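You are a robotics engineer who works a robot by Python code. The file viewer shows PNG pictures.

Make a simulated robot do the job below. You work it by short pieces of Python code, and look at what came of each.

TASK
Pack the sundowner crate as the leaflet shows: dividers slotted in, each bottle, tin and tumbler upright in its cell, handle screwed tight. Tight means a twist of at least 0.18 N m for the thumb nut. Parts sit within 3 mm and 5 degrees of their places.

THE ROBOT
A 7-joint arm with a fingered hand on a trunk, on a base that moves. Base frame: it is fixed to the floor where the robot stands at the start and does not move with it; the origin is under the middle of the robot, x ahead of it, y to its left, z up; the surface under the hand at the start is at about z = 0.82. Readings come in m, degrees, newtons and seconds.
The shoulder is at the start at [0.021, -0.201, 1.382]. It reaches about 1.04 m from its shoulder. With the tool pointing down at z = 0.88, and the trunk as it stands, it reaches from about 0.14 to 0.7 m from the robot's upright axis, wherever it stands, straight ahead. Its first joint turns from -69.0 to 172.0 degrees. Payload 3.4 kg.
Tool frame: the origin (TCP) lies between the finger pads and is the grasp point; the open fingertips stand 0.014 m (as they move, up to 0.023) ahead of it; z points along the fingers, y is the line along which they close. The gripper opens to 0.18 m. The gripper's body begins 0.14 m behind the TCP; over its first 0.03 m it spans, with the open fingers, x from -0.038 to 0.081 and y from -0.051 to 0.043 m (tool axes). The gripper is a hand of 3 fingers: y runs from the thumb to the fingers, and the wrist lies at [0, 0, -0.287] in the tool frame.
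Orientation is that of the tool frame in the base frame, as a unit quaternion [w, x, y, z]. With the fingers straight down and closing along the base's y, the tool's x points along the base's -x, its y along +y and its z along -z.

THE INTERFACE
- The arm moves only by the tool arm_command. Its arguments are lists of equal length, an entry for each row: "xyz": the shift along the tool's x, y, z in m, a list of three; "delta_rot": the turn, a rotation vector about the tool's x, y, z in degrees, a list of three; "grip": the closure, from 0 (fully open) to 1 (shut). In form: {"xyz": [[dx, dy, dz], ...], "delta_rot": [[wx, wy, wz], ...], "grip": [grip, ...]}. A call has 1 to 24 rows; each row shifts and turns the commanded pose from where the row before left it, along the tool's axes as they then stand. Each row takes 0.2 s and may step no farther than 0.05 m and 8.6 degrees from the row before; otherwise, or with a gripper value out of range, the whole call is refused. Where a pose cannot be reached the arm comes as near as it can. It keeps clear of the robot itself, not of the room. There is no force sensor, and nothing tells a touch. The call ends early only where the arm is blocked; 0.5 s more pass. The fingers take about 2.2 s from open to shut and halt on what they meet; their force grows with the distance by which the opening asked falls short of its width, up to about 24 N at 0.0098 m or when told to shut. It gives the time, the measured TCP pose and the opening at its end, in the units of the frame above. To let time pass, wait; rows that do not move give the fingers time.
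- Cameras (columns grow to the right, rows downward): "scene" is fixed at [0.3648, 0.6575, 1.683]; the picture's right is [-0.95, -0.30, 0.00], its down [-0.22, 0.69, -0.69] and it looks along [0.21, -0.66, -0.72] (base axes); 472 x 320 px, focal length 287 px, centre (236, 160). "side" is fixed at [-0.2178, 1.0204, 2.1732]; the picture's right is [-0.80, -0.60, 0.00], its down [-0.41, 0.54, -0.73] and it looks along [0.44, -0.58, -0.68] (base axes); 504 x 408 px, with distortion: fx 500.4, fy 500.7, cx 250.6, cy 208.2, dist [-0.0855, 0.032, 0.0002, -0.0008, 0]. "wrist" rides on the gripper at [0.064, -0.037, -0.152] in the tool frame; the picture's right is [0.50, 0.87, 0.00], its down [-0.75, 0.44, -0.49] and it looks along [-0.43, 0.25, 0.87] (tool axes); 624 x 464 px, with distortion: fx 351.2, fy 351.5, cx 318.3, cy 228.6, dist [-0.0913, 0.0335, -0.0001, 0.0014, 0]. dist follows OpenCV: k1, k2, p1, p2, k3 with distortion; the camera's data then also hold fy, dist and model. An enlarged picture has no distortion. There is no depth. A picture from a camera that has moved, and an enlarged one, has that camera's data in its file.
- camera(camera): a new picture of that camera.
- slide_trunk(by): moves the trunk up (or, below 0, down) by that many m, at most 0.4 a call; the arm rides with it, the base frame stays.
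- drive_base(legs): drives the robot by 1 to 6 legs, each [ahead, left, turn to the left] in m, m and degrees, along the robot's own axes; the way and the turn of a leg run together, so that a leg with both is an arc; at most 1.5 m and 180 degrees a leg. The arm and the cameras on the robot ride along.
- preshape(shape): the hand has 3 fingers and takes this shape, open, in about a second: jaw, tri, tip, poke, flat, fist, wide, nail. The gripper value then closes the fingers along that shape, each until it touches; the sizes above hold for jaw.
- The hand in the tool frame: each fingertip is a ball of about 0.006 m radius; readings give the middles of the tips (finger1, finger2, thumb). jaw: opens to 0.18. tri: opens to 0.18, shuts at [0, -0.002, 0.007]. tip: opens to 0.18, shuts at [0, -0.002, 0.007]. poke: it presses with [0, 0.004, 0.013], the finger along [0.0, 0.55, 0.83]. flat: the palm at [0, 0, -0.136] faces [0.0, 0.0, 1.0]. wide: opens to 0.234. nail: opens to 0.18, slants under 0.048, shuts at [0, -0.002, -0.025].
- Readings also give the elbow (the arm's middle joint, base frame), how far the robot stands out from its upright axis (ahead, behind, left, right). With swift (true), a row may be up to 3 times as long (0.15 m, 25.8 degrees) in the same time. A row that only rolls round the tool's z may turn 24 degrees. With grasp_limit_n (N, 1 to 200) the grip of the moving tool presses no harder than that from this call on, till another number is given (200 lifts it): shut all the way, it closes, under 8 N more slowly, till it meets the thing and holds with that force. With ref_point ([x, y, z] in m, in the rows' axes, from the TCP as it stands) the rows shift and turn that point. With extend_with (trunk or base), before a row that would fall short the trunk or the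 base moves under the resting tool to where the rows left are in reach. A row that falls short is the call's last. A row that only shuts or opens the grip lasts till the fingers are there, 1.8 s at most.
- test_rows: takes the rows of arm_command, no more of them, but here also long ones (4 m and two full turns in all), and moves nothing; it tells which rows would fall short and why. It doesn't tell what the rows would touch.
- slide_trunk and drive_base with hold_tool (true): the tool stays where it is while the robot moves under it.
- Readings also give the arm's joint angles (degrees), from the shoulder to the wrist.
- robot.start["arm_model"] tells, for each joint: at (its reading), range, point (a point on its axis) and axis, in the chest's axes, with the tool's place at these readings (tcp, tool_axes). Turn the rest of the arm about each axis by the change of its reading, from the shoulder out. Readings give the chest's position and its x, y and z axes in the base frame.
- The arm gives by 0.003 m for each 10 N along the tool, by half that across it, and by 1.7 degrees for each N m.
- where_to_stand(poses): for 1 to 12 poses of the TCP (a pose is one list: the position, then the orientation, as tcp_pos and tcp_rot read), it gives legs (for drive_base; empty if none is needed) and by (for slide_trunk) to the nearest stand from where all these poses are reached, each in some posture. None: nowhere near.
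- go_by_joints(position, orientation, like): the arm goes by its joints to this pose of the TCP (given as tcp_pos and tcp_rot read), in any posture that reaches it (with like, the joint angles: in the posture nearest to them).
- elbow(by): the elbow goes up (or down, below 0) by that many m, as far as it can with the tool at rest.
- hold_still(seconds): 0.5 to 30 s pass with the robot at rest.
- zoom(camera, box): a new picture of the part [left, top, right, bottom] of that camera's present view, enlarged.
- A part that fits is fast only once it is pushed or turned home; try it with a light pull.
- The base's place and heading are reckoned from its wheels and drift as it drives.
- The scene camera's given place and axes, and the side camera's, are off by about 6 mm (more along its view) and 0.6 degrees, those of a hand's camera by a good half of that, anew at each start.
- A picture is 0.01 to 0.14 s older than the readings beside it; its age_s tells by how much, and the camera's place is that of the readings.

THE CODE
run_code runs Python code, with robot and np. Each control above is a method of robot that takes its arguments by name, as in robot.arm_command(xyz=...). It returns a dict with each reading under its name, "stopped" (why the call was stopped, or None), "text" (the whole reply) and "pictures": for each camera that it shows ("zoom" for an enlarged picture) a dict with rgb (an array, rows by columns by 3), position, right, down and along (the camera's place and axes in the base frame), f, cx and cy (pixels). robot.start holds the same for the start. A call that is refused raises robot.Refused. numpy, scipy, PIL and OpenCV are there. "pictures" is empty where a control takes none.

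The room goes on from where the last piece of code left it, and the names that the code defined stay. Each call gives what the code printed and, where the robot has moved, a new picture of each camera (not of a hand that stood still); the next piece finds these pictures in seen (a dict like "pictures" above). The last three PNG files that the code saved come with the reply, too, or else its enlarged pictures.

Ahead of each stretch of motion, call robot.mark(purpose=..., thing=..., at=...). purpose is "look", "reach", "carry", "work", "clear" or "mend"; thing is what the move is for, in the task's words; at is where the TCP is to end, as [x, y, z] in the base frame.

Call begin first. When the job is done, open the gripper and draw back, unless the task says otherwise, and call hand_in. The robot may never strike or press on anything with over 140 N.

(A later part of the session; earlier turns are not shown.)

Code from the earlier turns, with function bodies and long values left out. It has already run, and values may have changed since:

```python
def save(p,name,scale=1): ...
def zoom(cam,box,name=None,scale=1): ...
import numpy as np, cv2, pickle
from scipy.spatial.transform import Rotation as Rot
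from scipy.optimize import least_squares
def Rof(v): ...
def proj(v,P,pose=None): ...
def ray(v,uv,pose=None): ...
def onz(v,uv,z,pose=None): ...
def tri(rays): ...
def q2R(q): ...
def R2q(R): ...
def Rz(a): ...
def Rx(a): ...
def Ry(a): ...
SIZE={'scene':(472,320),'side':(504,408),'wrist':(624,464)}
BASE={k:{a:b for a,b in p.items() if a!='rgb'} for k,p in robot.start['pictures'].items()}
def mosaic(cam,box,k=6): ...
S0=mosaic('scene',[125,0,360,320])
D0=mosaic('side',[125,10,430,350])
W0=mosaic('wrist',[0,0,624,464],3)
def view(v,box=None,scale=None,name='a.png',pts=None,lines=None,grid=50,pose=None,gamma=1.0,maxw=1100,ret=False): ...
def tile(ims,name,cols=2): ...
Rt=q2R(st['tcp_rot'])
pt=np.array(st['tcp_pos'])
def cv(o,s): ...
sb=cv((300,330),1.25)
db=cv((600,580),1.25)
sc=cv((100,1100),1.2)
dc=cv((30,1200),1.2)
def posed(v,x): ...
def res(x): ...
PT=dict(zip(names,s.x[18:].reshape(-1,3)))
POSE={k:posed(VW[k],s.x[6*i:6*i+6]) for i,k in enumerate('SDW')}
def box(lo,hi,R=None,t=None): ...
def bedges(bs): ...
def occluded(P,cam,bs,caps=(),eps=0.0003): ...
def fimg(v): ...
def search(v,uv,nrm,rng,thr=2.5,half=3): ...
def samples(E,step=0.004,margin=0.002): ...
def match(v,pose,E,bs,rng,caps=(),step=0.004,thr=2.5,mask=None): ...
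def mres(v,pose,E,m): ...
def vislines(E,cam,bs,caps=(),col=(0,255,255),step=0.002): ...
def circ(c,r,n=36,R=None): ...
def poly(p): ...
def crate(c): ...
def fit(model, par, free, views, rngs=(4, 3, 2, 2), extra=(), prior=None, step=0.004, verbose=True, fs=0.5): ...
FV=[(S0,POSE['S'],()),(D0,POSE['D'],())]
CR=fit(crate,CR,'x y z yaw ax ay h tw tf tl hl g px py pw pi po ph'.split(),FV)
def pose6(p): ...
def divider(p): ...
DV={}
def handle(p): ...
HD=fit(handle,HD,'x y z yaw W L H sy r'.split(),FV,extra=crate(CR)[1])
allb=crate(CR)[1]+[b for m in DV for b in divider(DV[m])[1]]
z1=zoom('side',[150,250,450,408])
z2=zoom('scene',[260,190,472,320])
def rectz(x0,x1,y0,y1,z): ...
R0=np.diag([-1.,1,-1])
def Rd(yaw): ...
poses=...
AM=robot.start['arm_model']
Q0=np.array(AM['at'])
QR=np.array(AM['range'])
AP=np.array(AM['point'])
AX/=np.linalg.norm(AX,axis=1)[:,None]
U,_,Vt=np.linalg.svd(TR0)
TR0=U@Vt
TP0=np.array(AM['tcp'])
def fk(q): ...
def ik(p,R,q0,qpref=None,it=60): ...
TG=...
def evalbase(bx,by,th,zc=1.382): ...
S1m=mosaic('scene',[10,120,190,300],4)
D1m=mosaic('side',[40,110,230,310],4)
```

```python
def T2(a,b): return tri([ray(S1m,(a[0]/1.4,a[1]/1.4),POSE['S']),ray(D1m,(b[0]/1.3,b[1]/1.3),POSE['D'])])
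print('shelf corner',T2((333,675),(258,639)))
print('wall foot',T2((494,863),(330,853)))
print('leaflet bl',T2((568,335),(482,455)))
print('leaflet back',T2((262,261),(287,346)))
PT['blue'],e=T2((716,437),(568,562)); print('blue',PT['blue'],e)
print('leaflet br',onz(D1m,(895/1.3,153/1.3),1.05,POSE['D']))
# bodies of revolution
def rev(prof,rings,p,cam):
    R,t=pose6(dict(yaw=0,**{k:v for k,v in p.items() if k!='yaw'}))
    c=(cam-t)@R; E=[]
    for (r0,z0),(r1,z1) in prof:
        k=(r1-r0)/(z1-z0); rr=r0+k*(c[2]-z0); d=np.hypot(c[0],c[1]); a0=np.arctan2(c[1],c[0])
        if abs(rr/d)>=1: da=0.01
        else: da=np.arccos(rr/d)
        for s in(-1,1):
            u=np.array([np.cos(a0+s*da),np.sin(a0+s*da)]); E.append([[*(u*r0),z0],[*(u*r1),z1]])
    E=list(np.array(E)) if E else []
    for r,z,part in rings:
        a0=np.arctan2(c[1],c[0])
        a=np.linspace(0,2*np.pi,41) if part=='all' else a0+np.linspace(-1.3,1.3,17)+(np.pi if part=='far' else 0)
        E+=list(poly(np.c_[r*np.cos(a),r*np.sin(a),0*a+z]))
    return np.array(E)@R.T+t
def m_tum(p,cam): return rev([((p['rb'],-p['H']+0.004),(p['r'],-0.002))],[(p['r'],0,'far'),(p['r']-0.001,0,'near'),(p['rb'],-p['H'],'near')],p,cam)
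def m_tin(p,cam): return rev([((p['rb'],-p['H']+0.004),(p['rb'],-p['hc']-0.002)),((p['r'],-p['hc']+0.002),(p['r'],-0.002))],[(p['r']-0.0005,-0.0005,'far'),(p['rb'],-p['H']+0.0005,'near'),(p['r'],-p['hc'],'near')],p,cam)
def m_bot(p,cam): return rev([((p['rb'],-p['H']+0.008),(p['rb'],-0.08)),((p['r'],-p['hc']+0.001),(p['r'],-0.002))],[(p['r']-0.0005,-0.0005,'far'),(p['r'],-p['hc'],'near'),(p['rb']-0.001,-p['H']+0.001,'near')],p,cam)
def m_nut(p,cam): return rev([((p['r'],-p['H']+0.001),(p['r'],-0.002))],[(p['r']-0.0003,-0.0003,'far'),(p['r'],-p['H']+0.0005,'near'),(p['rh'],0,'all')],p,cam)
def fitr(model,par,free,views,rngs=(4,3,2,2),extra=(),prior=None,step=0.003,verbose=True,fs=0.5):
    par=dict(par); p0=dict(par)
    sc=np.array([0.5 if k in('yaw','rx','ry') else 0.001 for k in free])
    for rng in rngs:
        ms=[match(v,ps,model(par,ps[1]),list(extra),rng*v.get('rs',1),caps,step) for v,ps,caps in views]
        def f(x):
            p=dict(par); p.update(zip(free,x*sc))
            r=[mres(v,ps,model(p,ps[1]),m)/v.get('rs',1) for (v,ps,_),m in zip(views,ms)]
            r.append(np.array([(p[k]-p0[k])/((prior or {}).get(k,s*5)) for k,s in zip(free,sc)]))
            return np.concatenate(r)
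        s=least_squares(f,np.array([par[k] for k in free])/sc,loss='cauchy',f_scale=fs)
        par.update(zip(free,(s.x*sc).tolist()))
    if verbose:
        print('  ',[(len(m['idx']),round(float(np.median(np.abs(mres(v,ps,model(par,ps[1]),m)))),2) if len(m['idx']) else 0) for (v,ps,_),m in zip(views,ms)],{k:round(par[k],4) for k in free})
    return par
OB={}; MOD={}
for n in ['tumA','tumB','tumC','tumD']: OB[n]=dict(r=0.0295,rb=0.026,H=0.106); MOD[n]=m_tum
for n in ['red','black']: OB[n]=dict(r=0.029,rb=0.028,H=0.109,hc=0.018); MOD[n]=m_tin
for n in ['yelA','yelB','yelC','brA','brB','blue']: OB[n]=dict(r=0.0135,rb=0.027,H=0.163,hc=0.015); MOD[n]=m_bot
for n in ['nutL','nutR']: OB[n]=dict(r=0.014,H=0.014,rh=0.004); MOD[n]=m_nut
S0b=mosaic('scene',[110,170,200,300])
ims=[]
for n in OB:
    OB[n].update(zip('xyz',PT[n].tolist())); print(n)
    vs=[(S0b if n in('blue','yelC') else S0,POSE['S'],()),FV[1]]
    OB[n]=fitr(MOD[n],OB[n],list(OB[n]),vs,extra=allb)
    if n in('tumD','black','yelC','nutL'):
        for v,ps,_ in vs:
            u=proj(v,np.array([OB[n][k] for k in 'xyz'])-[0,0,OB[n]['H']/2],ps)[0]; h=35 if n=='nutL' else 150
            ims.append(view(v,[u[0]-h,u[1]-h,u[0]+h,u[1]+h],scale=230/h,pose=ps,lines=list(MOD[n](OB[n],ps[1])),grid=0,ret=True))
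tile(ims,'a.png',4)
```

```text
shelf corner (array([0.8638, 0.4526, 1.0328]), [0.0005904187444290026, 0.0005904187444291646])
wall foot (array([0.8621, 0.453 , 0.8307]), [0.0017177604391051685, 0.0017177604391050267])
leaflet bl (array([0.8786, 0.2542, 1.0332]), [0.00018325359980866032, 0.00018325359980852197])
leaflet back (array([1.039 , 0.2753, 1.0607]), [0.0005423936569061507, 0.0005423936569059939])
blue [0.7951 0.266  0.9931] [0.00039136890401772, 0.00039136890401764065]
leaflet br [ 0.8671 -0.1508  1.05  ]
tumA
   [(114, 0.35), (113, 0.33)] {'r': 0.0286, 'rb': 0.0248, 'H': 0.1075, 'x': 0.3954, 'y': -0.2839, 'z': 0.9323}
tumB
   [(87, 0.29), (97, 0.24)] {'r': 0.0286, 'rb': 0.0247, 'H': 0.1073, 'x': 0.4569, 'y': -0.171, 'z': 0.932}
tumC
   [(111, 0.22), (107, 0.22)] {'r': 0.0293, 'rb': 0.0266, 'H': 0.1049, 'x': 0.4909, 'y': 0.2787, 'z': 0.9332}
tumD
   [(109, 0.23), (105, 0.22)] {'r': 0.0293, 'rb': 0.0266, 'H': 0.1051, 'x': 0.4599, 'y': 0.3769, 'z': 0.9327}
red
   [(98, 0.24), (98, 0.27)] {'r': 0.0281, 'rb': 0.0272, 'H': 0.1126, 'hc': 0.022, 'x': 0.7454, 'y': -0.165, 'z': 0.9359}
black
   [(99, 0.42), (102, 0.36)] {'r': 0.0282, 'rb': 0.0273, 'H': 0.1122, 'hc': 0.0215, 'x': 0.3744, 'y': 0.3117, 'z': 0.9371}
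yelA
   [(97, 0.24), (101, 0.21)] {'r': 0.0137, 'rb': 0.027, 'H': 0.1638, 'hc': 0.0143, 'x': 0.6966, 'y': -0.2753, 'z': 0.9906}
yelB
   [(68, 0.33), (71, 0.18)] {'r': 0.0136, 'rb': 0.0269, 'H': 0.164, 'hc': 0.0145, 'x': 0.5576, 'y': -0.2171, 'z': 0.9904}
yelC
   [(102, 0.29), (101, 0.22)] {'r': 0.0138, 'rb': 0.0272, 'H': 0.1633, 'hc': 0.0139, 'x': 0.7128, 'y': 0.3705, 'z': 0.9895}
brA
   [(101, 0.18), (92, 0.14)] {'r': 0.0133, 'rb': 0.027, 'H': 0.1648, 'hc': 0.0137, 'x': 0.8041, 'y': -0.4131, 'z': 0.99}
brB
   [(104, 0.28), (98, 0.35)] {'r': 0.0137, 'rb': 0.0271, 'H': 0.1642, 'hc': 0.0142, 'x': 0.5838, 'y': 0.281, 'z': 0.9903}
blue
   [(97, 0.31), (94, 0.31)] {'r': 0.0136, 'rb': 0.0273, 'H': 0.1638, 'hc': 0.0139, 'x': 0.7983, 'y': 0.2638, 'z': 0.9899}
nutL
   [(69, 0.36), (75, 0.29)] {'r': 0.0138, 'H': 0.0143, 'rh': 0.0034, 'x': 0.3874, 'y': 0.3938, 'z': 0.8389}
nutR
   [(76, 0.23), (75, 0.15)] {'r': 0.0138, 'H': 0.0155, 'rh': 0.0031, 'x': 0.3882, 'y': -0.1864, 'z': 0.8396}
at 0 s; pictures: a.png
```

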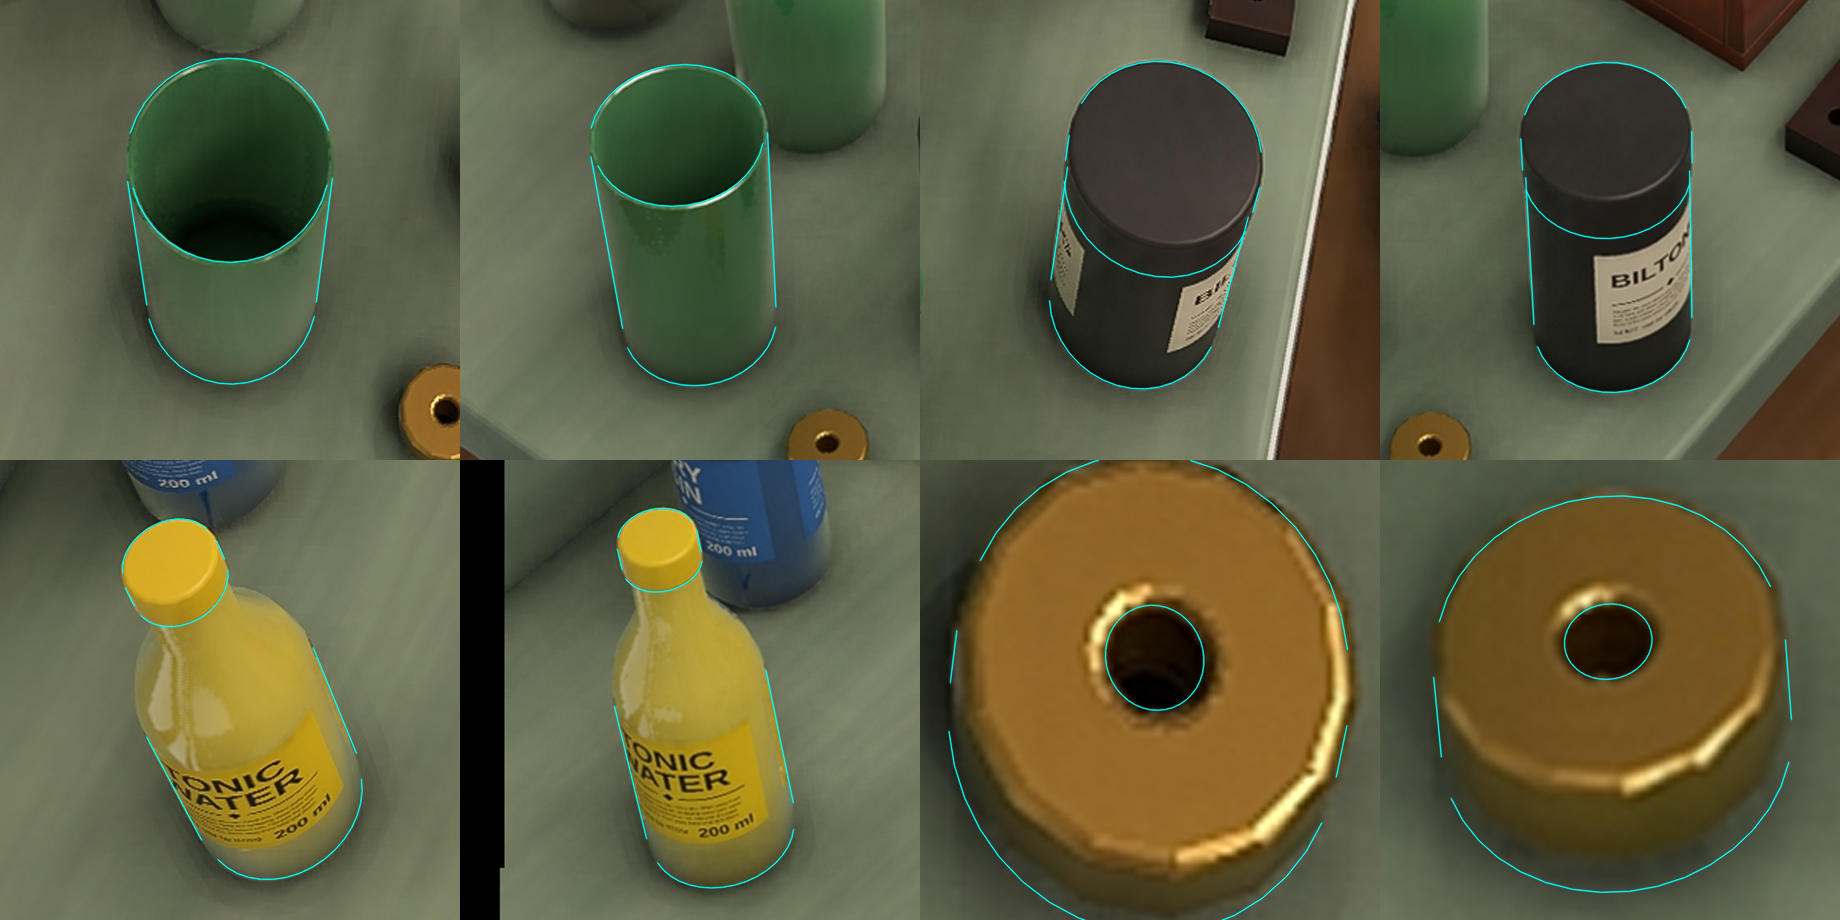

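```python
import time
LOG=[]; ST={'r':robot.start}
def rec(r,tag=''):
    ST['r']=r; LOG.append((tag,{k:v for k,v in r.items() if k not in('pictures','text')}))
    return r
def cur(): return np.array(ST['r']['tcp_pos']),q2R(ST['r']['tcp_rot'])
def ypr(R):
    M=R@R0.T; y=np.degrees(np.arctan2(M[1,0]-M[0,1],M[0,0]+M[1,1])); z=R[:,2]
    return round(y,2),np.round(np.degrees(z[:2]),2).tolist()
def show(r=None):
    r=r or ST['r']
    print('t',r['time'],'tcp',r['tcp_pos'],'yaw/tilt',ypr(q2R(r['tcp_rot'])),'open',r['opening'],'stopped',r['stopped'])
    print('  q',r['joint angles'],'elbow',r['elbow'],'tips',r['fingertips'],'base',r['robot x, y, heading'],'chest',r['chest position'],'out',r['stands out'])
robot.mark(purpose='reach',thing='long divider',at=[0.62,-0.24,1.17])
r=rec(robot.drive_base(legs=[[0.089,0.138,20.0]]),'standA'); print(r['text'])
```

```text
time: 2.1
tcp_pos: [0.6248, -0.2357, 1.1715]
tcp_rot: [-0.001, -0.177, 0.984, 0.001]
opening: 0.1799
shape: jaw
fingertips: [[0.0834, 0.0482, 0.0066], [-0.083, 0.048, 0.0074], [0.0, -0.0958, 0.0078]]
joint angles: [61.8, 94.1, -50.6, 114.2, 96.0, -99.5, -68.8]
elbow: [0.2941, -0.3876, 1.3995]
trunk travel left (down, up): [-0.488, 0.055]
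robot x, y, heading: [0.0625, 0.152, 20.2]
stands out: [0.484, 0.283, 0.262, 0.664]
chest position: [0.0701, 0.1458, 1.3826]
chest axes: [[0.9381, 0.3465, -0.003], [-0.3464, 0.9381, 0.0059], [0.0049, -0.0045, 1.0]]
at 2 s; pictures: scene, wrist, side
```

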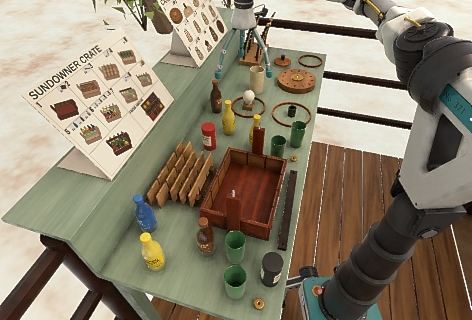

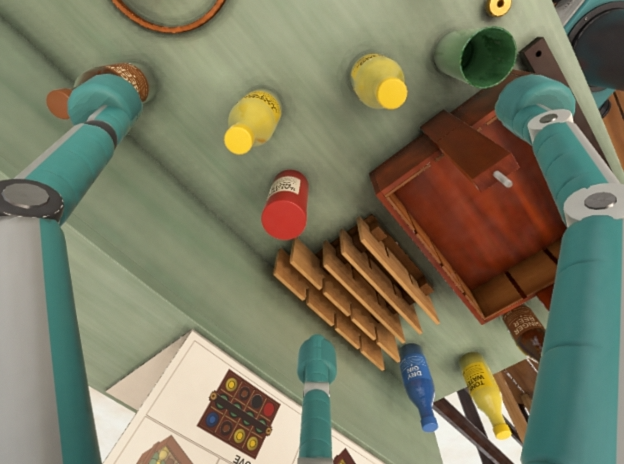

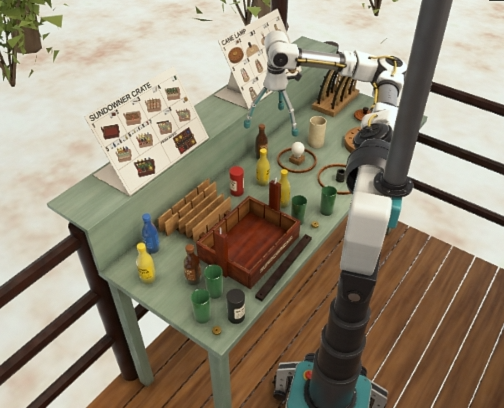

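```python
t0=time.time()
SN=[]
def snap(tag,k=2,box=None):
    r=ST['r']; v=mosaic('wrist',box or [0,0,624,464],k)
    v.update(tag=tag,tcp=np.array(r['tcp_pos']),Rt=q2R(r['tcp_rot']),tips=np.array(r['fingertips']),q=r['joint angles'],stand=ST.get('stand','A'))
    SN.append(v); return v
W1=snap('standA',2); print(time.time()-t0)
print(W1['Rt'].T@Rof(W1),W1['Rt'].T@(W1['position']-W1['tcp']))
print(Rt.T@Rof(W0),Rt.T@(W0['position']-pt))
Sh=mosaic('scene',[205,0,290,90]); Dh=mosaic('side',[235,40,320,145])
tile([view(Sh,scale=1.7,ret=True,gamma=0.8),view(Dh,scale=1.5,ret=True,gamma=0.8)],'a.png')
```

```text
8.28619384765625
[[ 0.4994 -0.7543 -0.4262]
 [ 0.8664  0.4362  0.2432]
 [ 0.0024 -0.4907  0.8713]] [ 0.0628 -0.0379 -0.1518]
[[ 0.5016 -0.7522 -0.4272]
 [ 0.8651  0.4363  0.2476]
 [ 0.0002 -0.4938  0.8696]] [ 0.0628 -0.0372 -0.1525]
at 2 s; pictures: a.png
```

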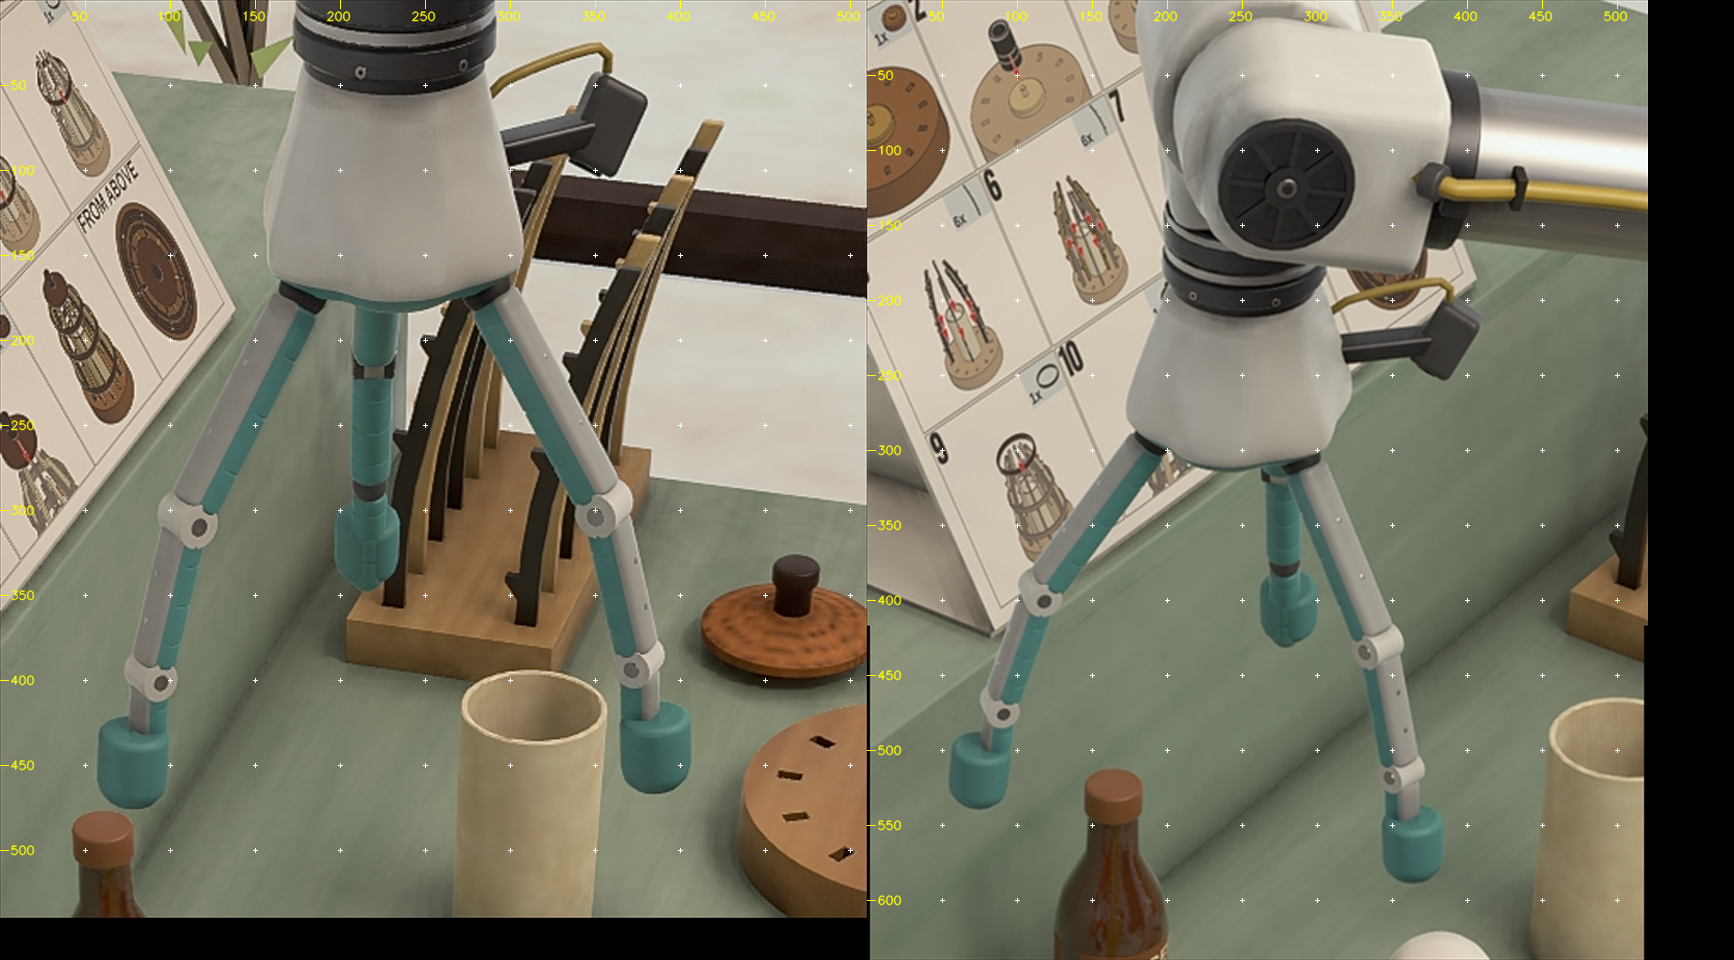

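```python
p,R=cur()
def T3(a,b):
    P,e=tri([ray(Sh,((a[0]+.5)/1.7,(a[1]+.5)/1.7),POSE['S']),ray(Dh,((b[0]-867+.5)/1.5,(b[1]+.5)/1.5),POSE['D'])]); return R.T@(P-p),e[0]
for n,a,b,ang in [('f2 knuckle',(199,527),(1044,601),150),('f2 distal',(161,683),(1003,714),150),('f1 knuckle',(595,517),(1364,652),30),('f1 distal',(631,670),(1391,778),30),('f2 base',(303,295),(1150,440),150),('f1 base',(487,290),(1300,460),30),('f2 capbottom',(131,795),(978,792),150),('f1 capbottom',(655,780),(1412,865),30)]:
    P,e=T3(a,b); print(n,P,round(e,4),'radial/tangential',(Rz(-ang)@P)[:2])
def fcaps(tips,Rt,tcp,grow=0.002):
    caps=[]
    for tp in tips:
        r=np.hypot(tp[0],tp[1]); u=np.array([tp[0],tp[1],0])/r; Z=np.array([0,0,1.])
        b=np.array([0.031,-0.140]); d=np.array([r,tp[2]-0.036]); L1,L2=0.073,0.055
        D=np.linalg.norm(d-b); e=(d-b)/D; a=min(L1,(L1*L1-L2*L2+D*D)/(2*D)); h=np.sqrt(max(L1*L1-a*a,0)); k=b+e*a+np.array([e[1],-e[0]])*h
        W=lambda s:tcp+Rt@(u*s[0]+Z*s[1])
        caps+=[(W(b),W(k),0.010+grow),(W(k),W(d),0.009+grow),(W(d),W((r,tp[2])),0.007+grow),(W((r+0.003,tp[2]-0.016)),W((r+0.003,tp[2]-0.004)),0.0125+grow)]
    return caps
def scene_model(cam,which=None):
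    E=[];B=[];C=[]
    e,b=crate(CR); E.append(e); B+=b
    for n in DV:
        if DV[n].get('held'): continue
        e,b=divider(DV[n]); E.append(e); B+=b
    if not HD.get('held'):
        e,b=handle(HD); E.append(e); B+=b
    return np.concatenate(E),B
def obcaps(skip=()):
    C=[]
    for n,o in OB.items():
        if n in skip or o.get('held') or n.startswith('nut'): continue
        c=np.array([o['x'],o['y'],o['z']]); Z=np.array([0,0,1.])
        if MOD[n] is m_bot: C+=[(c-Z*0.007,c-Z*0.05,0.016),(c-Z*0.065,c-Z*0.145,0.031)]
        else: C+=[(c-Z*0.012,c-Z*(o['H']-0.015),0.034)]
    return C
def fitcam(v,pose,caps,rngs=(12,6,3,2),EB=None,verbose=True):
    E,B=EB or scene_model(pose[1]); R,c=pose
    for rng in rngs:
        m=match(v,(R,c),E,B,rng,caps,step=0.003)
        f=lambda x:np.r_[mres(v,(Rot.from_rotvec(x[:3]*0.002).as_matrix()@R,c+x[3:]*0.001),E,m),x*0.05]
        s=least_squares(f,np.zeros(6),loss='cauchy',f_scale=max(0.4,rng/6))
        R,c=Rot.from_rotvec(s.x[:3]*0.002).as_matrix()@R,c+s.x[3:]*0.001
    if verbose: print(' n',len(m['idx']),'/',m['nvis'],'med',np.median(np.abs(s.fun[:-6])).round(2),'dR deg',np.degrees(Rot.from_matrix(R@pose[0].T).as_rotvec()).round(3),'dc mm',((c-pose[1])*1000).round(2))
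    return R,c
caps=fcaps(W1['tips'],W1['Rt'],W1['tcp'])+obcaps()
g=(Rof(W1),W1['position'])
ps=fitcam(W1,g,caps); W1['pose']=ps
E,B=scene_model(ps[1])
view(W1,[500,50,1300,800],name='a.png',pose=ps,lines=vislines(E,ps[1],B,caps),scale=1.6,gamma=0.8,grid=0)
```

```text
f2 knuckle [-0.0612  0.0431 -0.0841] 0.0002 radial/tangential [ 0.0745 -0.0067]
f2 distal [-0.0754  0.0505 -0.0358] 0.0002 radial/tangential [ 0.0905 -0.0061]
f1 knuckle [ 0.0637  0.0431 -0.0837] 0.0002 radial/tangential [0.0767 0.0055]
f1 distal [ 0.0781  0.0484 -0.034 ] 0.0002 radial/tangential [0.0918 0.0029]
f2 base [-0.0269  0.0203 -0.1455] 0.0002 radial/tangential [ 0.0334 -0.0041]
f1 base [ 0.0297  0.0162 -0.144 ] 0.0001 radial/tangential [ 0.0339 -0.0008]
f2 capbottom [-0.0874  0.0447  0.0068] 0.0005 radial/tangential [0.098 0.005]
f1 capbottom [0.0887 0.0485 0.0049] 0.0008 radial/tangential [ 0.1011 -0.0023]
 n 2640 / 2850 med 0.23 dR deg [-0.253 -0.641  0.04 ] dc mm [-4.74 -1.02 -0.04]
at 2 s; pictures: a.png
```

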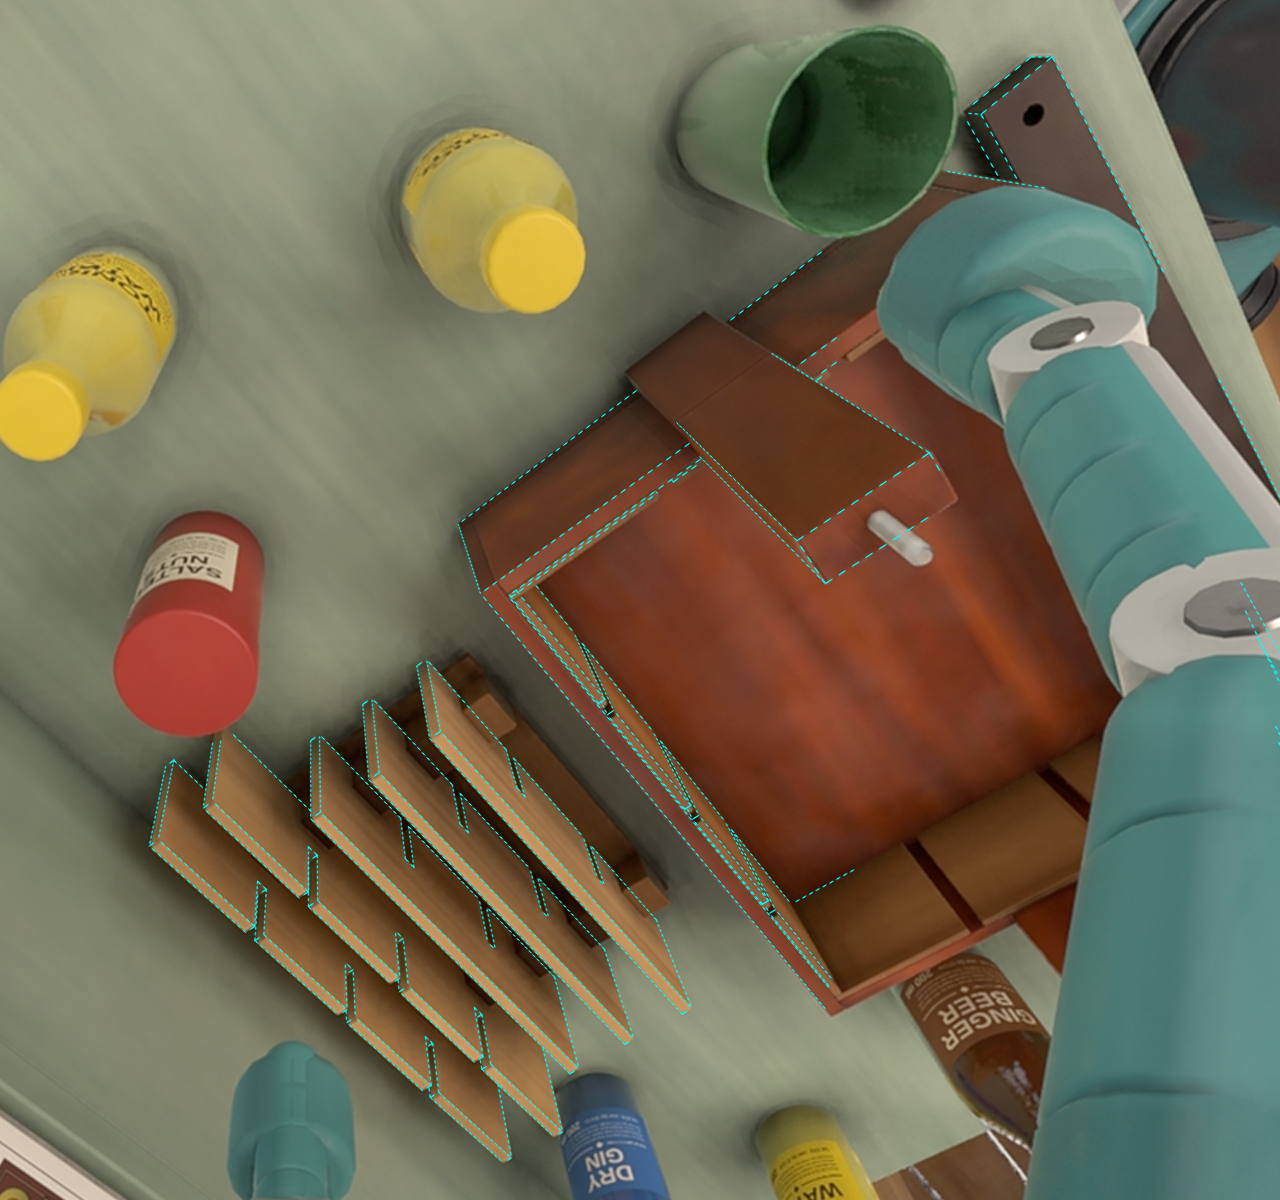

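```python
def fcaps(tips,Rt,tcp,grow=0.002):
    caps=[]
    for tp in tips:
        r=np.hypot(tp[0],tp[1]); u=np.array([tp[0],tp[1],0])/r; Z=np.array([0,0,1.])
        b=np.array([0.031,-0.148]); d=np.array([r-0.004,tp[2]-0.042]); L1,L2=0.078,0.051
        D=np.linalg.norm(d-b); e=(d-b)/D; a=min(L1,(L1*L1-L2*L2+D*D)/(2*D)); h=np.sqrt(max(L1*L1-a*a,0)); k=b+e*a+np.array([e[1],-e[0]])*h
        W=lambda s:tcp+Rt@(u*s[0]+Z*s[1])
        caps+=[(W(b),W(k),0.009+grow),(W(k),W(d),0.008+grow),(W(d),W((r,tp[2])),0.007+grow),(W((r+0.002,tp[2]-0.014)),W((r+0.002,tp[2]-0.002)),0.012+grow)]
    return caps
CMD={'p':cur()[0],'R':cur()[1],'g':0.0}
def plan(wps,p0=None,Rs=None,g0=None,ease=True):
    # wps: dicts p,R,g,v (m per row),w (deg per row),b (blend radius at this point)
    p0=CMD['p'] if p0 is None else p0; Rs=CMD['R'] if Rs is None else Rs; g0=CMD['g'] if g0 is None else g0
    P=[np.array(p0,float)];Rr=[Rs];G=[g0];V=[];Wm=[];Bl=[0]
    for w in wps:
        P.append(np.array(w.get('p',P[-1]),float)); Rr.append(w.get('R',Rr[-1])); G.append(w.get('g',G[-1])); V.append(w.get('v',0.046)); Wm.append(w.get('w',8.0)); Bl.append(w.get('b',0.03))
    n=len(wps); L=[np.linalg.norm(P[i+1]-P[i]) for i in range(n)]
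    rv=[Rot.from_matrix(Rr[i].T@Rr[i+1]).as_rotvec() for i in range(n)]
    bl=[0]+[min(Bl[i],L[i-1]*0.5,L[i]*0.5) for i in range(1,n)]+[0]
    S=[];N=200
    for i in range(n):
        for u in np.linspace(0,1,N+1)[(1 if i else 0):]:
            p=P[i]+(P[i+1]-P[i])*u; s=u*L[i]
            if bl[i]>0 and s<bl[i]:
                t=0.5+0.5*s/bl[i]; a=P[i]-(P[i]-P[i-1])/L[i-1]*bl[i]; c=P[i]+(P[i+1]-P[i])/L[i]*bl[i]; p=(1-t)**2*a+2*t*(1-t)*P[i]+t*t*c
            elif bl[i+1]>0 and L[i]-s<bl[i+1]:
                t=0.5-0.5*(L[i]-s)/bl[i+1]; a=P[i+1]-(P[i+1]-P[i])/L[i]*bl[i+1]; c=P[i+1]+(P[i+2]-P[i+1])/L[i+1]*bl[i+1]; p=(1-t)**2*a+2*t*(1-t)*P[i+1]+t*t*c
            S.append((p,i,u))
    cost=[0]
    for (pa,ia,ua),(pb,ib,ub) in zip(S[:-1],S[1:]):
        cost.append(cost[-1]+max(np.linalg.norm(pb-pa)/V[ib],np.degrees(np.linalg.norm(rv[ib]))/N/Wm[ib],1e-9))
    T=cost[-1]
    if ease and T>1.5:
        m=int(np.ceil(T+1)); wts=np.ones(m); wts[0]=wts[-1]=0.5
    else: m=max(1,int(np.ceil(T))); wts=np.ones(m)
    ts=np.cumsum(wts)/wts.sum()*T; out=[]
    Ps=np.array([s[0] for s in S]); Us=np.array([s[1]+s[2] for s in S])
    for t in ts:
        p=np.array([np.interp(t,cost,Ps[:,k]) for k in range(3)]); U=np.interp(t,cost,Us); i=min(int(U),n-1); u=U-i
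        out.append((p,Rr[i]@Rot.from_rotvec(rv[i]*u).as_matrix(),float(np.clip(G[i]+(G[i+1]-G[i])*u,0,1))))
    return out
def rows(poses,p=None,R=None):
    p=CMD['p'] if p is None else p; R=CMD['R'] if R is None else R; X=[];D=[];G=[]
    for q,Q,g in poses:
        X.append((R.T@(q-p)).tolist()); D.append(np.degrees(Rot.from_matrix(R.T@Q).as_rotvec()).tolist()); G.append(g); p,R=q,Q
    return dict(xyz=X,delta_rot=D,grip=G)
def run(poses,tag='',quiet=False,**kw):
    for k in range(0,len(poses),24):
        ch=poses[k:k+24]; r=rec(robot.arm_command(**rows(ch),**kw),tag)
        CMD.update(p=ch[-1][0].copy(),R=ch[-1][1].copy(),g=ch[-1][2])
        LOG[-1][1]['cmd']=(CMD['p'].copy(),CMD['R'].copy(),CMD['g'])
        if r['stopped']: print('STOPPED',r['text']); break
    p,R=cur()
    if not quiet:
        show(); print('  rows',len(poses),'meas-cmd mm',((p-CMD['p'])*1000).round(2),'deg',np.degrees(Rot.from_matrix(R@CMD['R'].T).as_rotvec()).round(2))
    return r
def test(poses):
    out=robot.test_rows(**rows(poses[:24])); print(out['text'])
robot.mark(purpose='reach',thing='long divider',at=[0.68,-0.03,1.08])
ps=plan([dict(p=(0.68,-0.03,1.08),R=Rd(-45),g=0.6)])
test(ps); r=run(ps,'way1'); print(r['text'])
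W2=snap('way1')
```

```text
every row is in reach
fingertips at the last pose, as now bent (base frame): [[0.655, 0.061, 1.073], [0.773, -0.056, 1.074], [0.612, -0.099, 1.074]]
t 4.7 tcp [0.6805, -0.033, 1.0796] yaw/tilt (np.float64(-45.28), [-0.03, -0.36]) open 0.0723 stopped None
  q [60.9, 66.1, -56.0, 112.6, 81.6, -101.1, 17.8] elbow [0.4285, -0.2903, 1.31] tips [[0.0369, 0.0208, 0.0075], [-0.037, 0.0201, 0.0068], [-0.0004, -0.0424, 0.0071]] base [0.0655, 0.1499, 20.4] chest [0.0712, 0.1484, 1.3797] out [0.584, 0.283, 0.263, 0.631]
  rows 10 meas-cmd mm [ 0.5 -3.  -0.4] deg [-0.36  0.03 -0.28]
time: 4.7
tcp_pos: [0.6805, -0.033, 1.0796]
tcp_rot: [0.001, 0.385, 0.923, -0.003]
opening: 0.0723
shape: jaw
fingertips: [[0.0369, 0.0208, 0.0075], [-0.037, 0.0201, 0.0068], [-0.0004, -0.0424, 0.0071]]
joint angles: [60.9, 66.1, -56.0, 112.6, 81.6, -101.1, 17.8]
elbow: [0.4285, -0.2903, 1.31]
joints allow a turn about the tool's z of: [160.0, -190.0]
trunk travel left (down, up): [-0.488, 0.055]
robot x, y, heading: [0.0655, 0.1499, 20.4]
stands out: [0.584, 0.283, 0.263, 0.631]
chest position: [0.0712, 0.1484, 1.3797]
chest axes: [[0.9381, 0.3463, -0.004], [-0.3463, 0.9381, 0.0055], [0.0057, -0.0037, 1.0]]
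at 5 s; pictures: scene, wrist, side, 138_zoom.png, 139_zoom.png, 140_zoom.png
```

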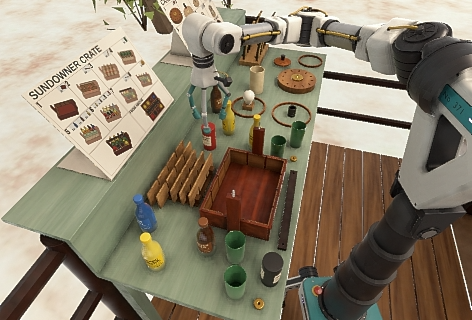

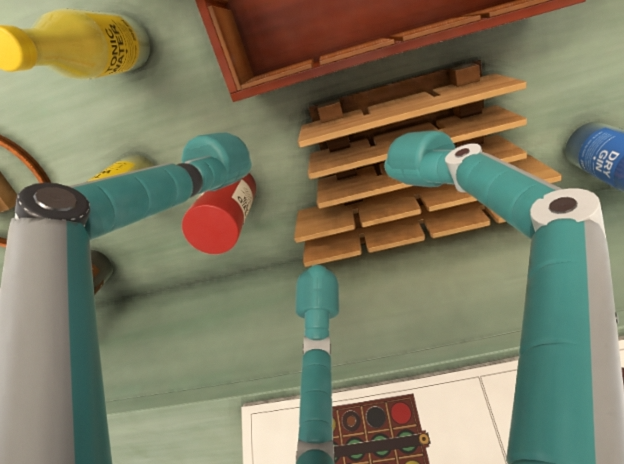

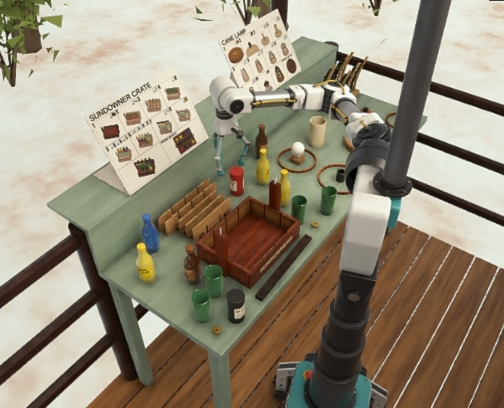

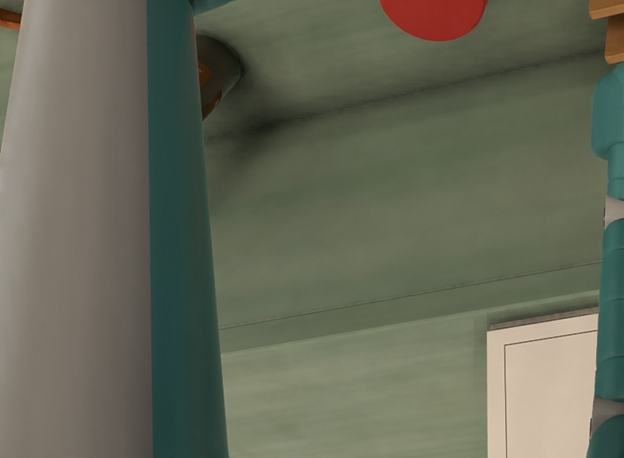

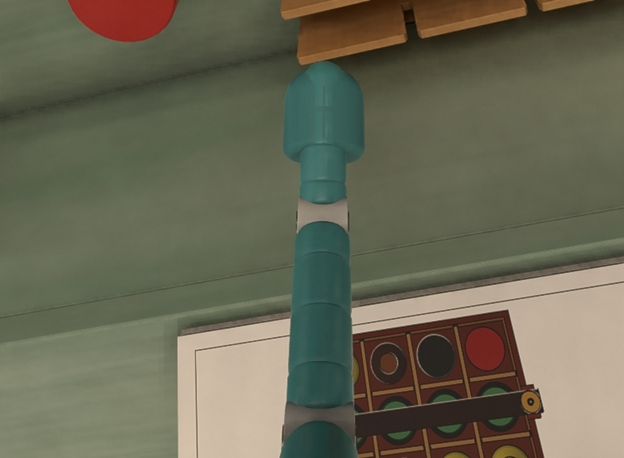

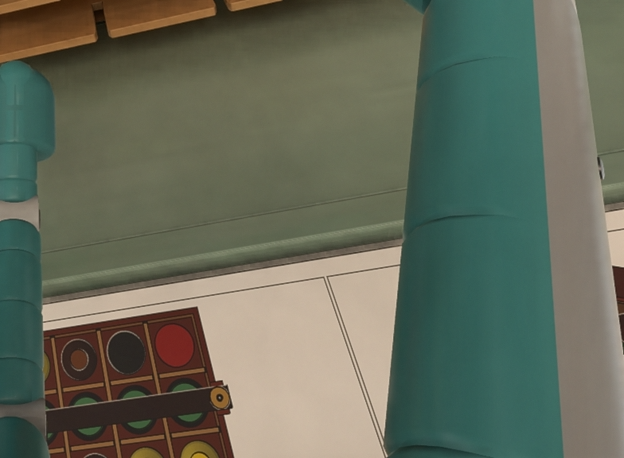

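```python
def locate(v,init=None,rngs=(12,6,3,2),extra_caps=(),verbose=True):
    g=(Rof(v),v['position'])
    ps=init or g
    # fingers ride with the camera: express them relative to the estimated pose
    M=ps[0]@g[0].T; caps=fcaps(v['tips'],M@v['Rt'],ps[1]+M@(v['tcp']-g[1]))+obcaps()+list(extra_caps)
    v['caps']=caps; v['pose']=fitcam(v,ps,caps,rngs,verbose=verbose); return v['pose']
ps=locate(W2)
for v in (W0|dict(Rt=Rt,tcp=pt),W1,W2):
    print(np.degrees(Rot.from_matrix((Rt.T@Rof(W0)).T@v['Rt'].T@Rof(v)).as_rotvec()).round(2),v['Rt'].T@(v['position']-v['tcp']))
E,B=scene_model(ps[1])
view(W2,[250,0,1300,650],name='a.png',pose=ps,lines=vislines(E,ps[1],B,W2['caps']),scale=1.3,gamma=0.8,grid=0)
```

```text
n 1735 / 1929 med 0.28 dR deg [-0.571 -0.219  0.022] dc mm [-1.26  0.07  0.07]
[ 0. -0. -0.] [ 0.0628 -0.0372 -0.1525]
[ 0.2  -0.19  0.07] [ 0.0628 -0.0379 -0.1518]
[0.26 0.06 0.11] [ 0.0647 -0.0371 -0.1521]
at 5 s; pictures: a.png
```

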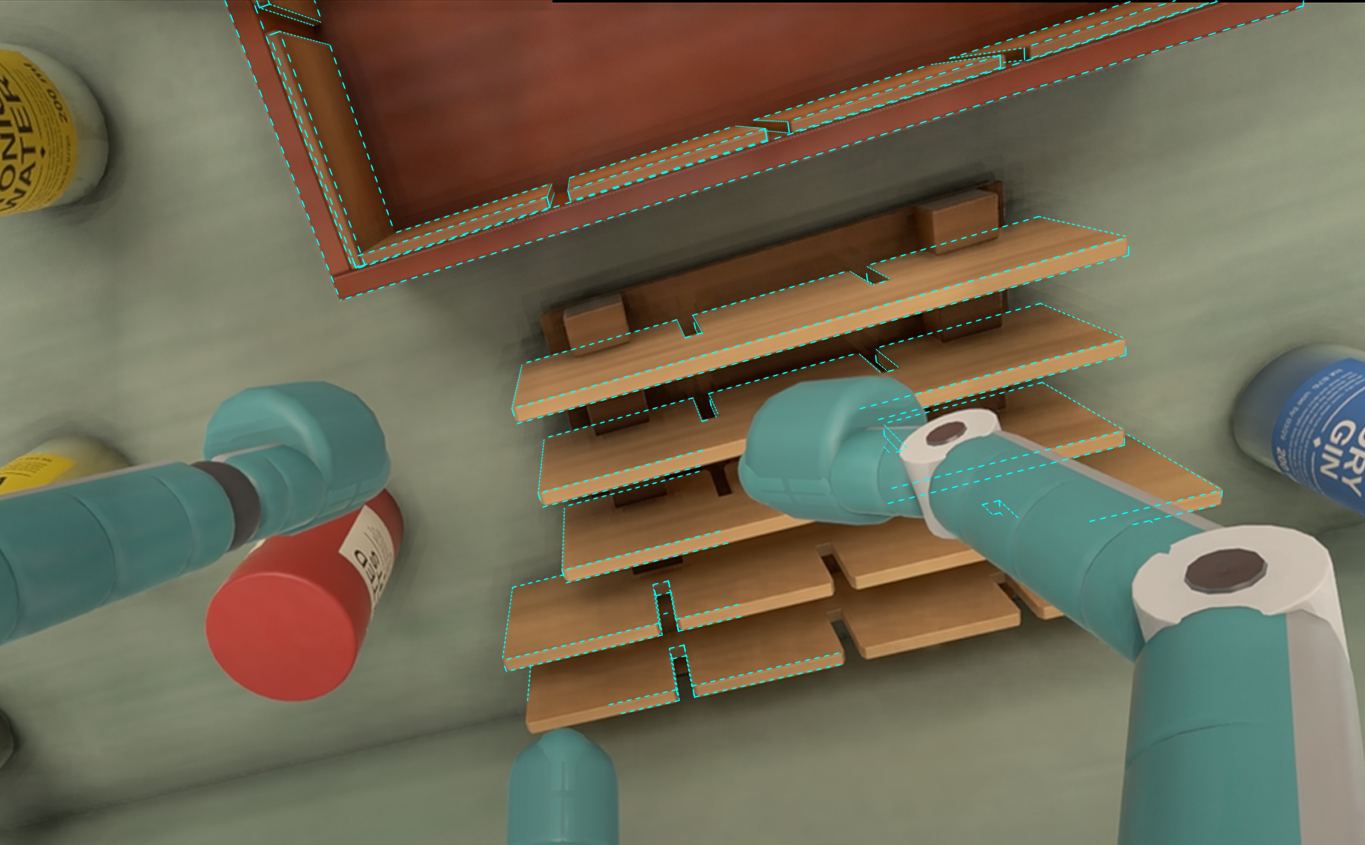

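```python
def around(cam,P,rad,k=6):
    v=BASE[cam]; u=proj(v,np.array(P))[0]; d=(np.array(P)-v['position'])@v['along']; h=rad*v['f']/d; W,H=SIZE[cam]
    return mosaic(cam,[max(0,u[0]-h),max(0,u[1]-h),min(W,u[0]+h),min(H,u[1]+h)],k)
robot.mark(purpose='reach',thing='long divider',at=[0.795,0.048,0.955])
ps=plan([dict(p=(0.785,0.048,1.01),R=Rd(-89.5),g=0.86),dict(p=(0.795,0.050,0.955),v=0.03)])
r=run(ps,'aboveL2')
W3=snap('aboveL2')
Sh=around('scene',cur()[0]+[0,0,0.05],0.14); Dh=around('side',cur()[0]+[0,0,0.05],0.14)
tile([view(Sh,scale=1.7,ret=True,gamma=0.8),view(Dh,scale=1.7,ret=True,gamma=0.8)],'a.png')
view(W3,name='b.png',gamma=0.8,grid=100)
```

```text
t 7.8 tcp [0.7942, 0.0488, 0.9551] yaw/tilt (np.float64(-89.35), [0.24, 0.08]) open 0.0256 stopped None
  q [59.2, 42.5, -60.1, 79.4, 66.2, -92.9, 49.8] elbow [0.4867, -0.1595, 1.2365] tips [[0.016, 0.0092, 0.0067], [-0.0157, 0.009, 0.0071], [-0.0001, -0.0186, 0.0068]] base [0.0655, 0.1499, 20.4] chest [0.0714, 0.1482, 1.3802] out [0.706, 0.282, 0.263, 0.53]
  rows 9 meas-cmd mm [-0.8 -1.2  0.1] deg [ 0.08 -0.24  0.15]
at 8 s; pictures: scene, wrist, side, a.png, b.png
```

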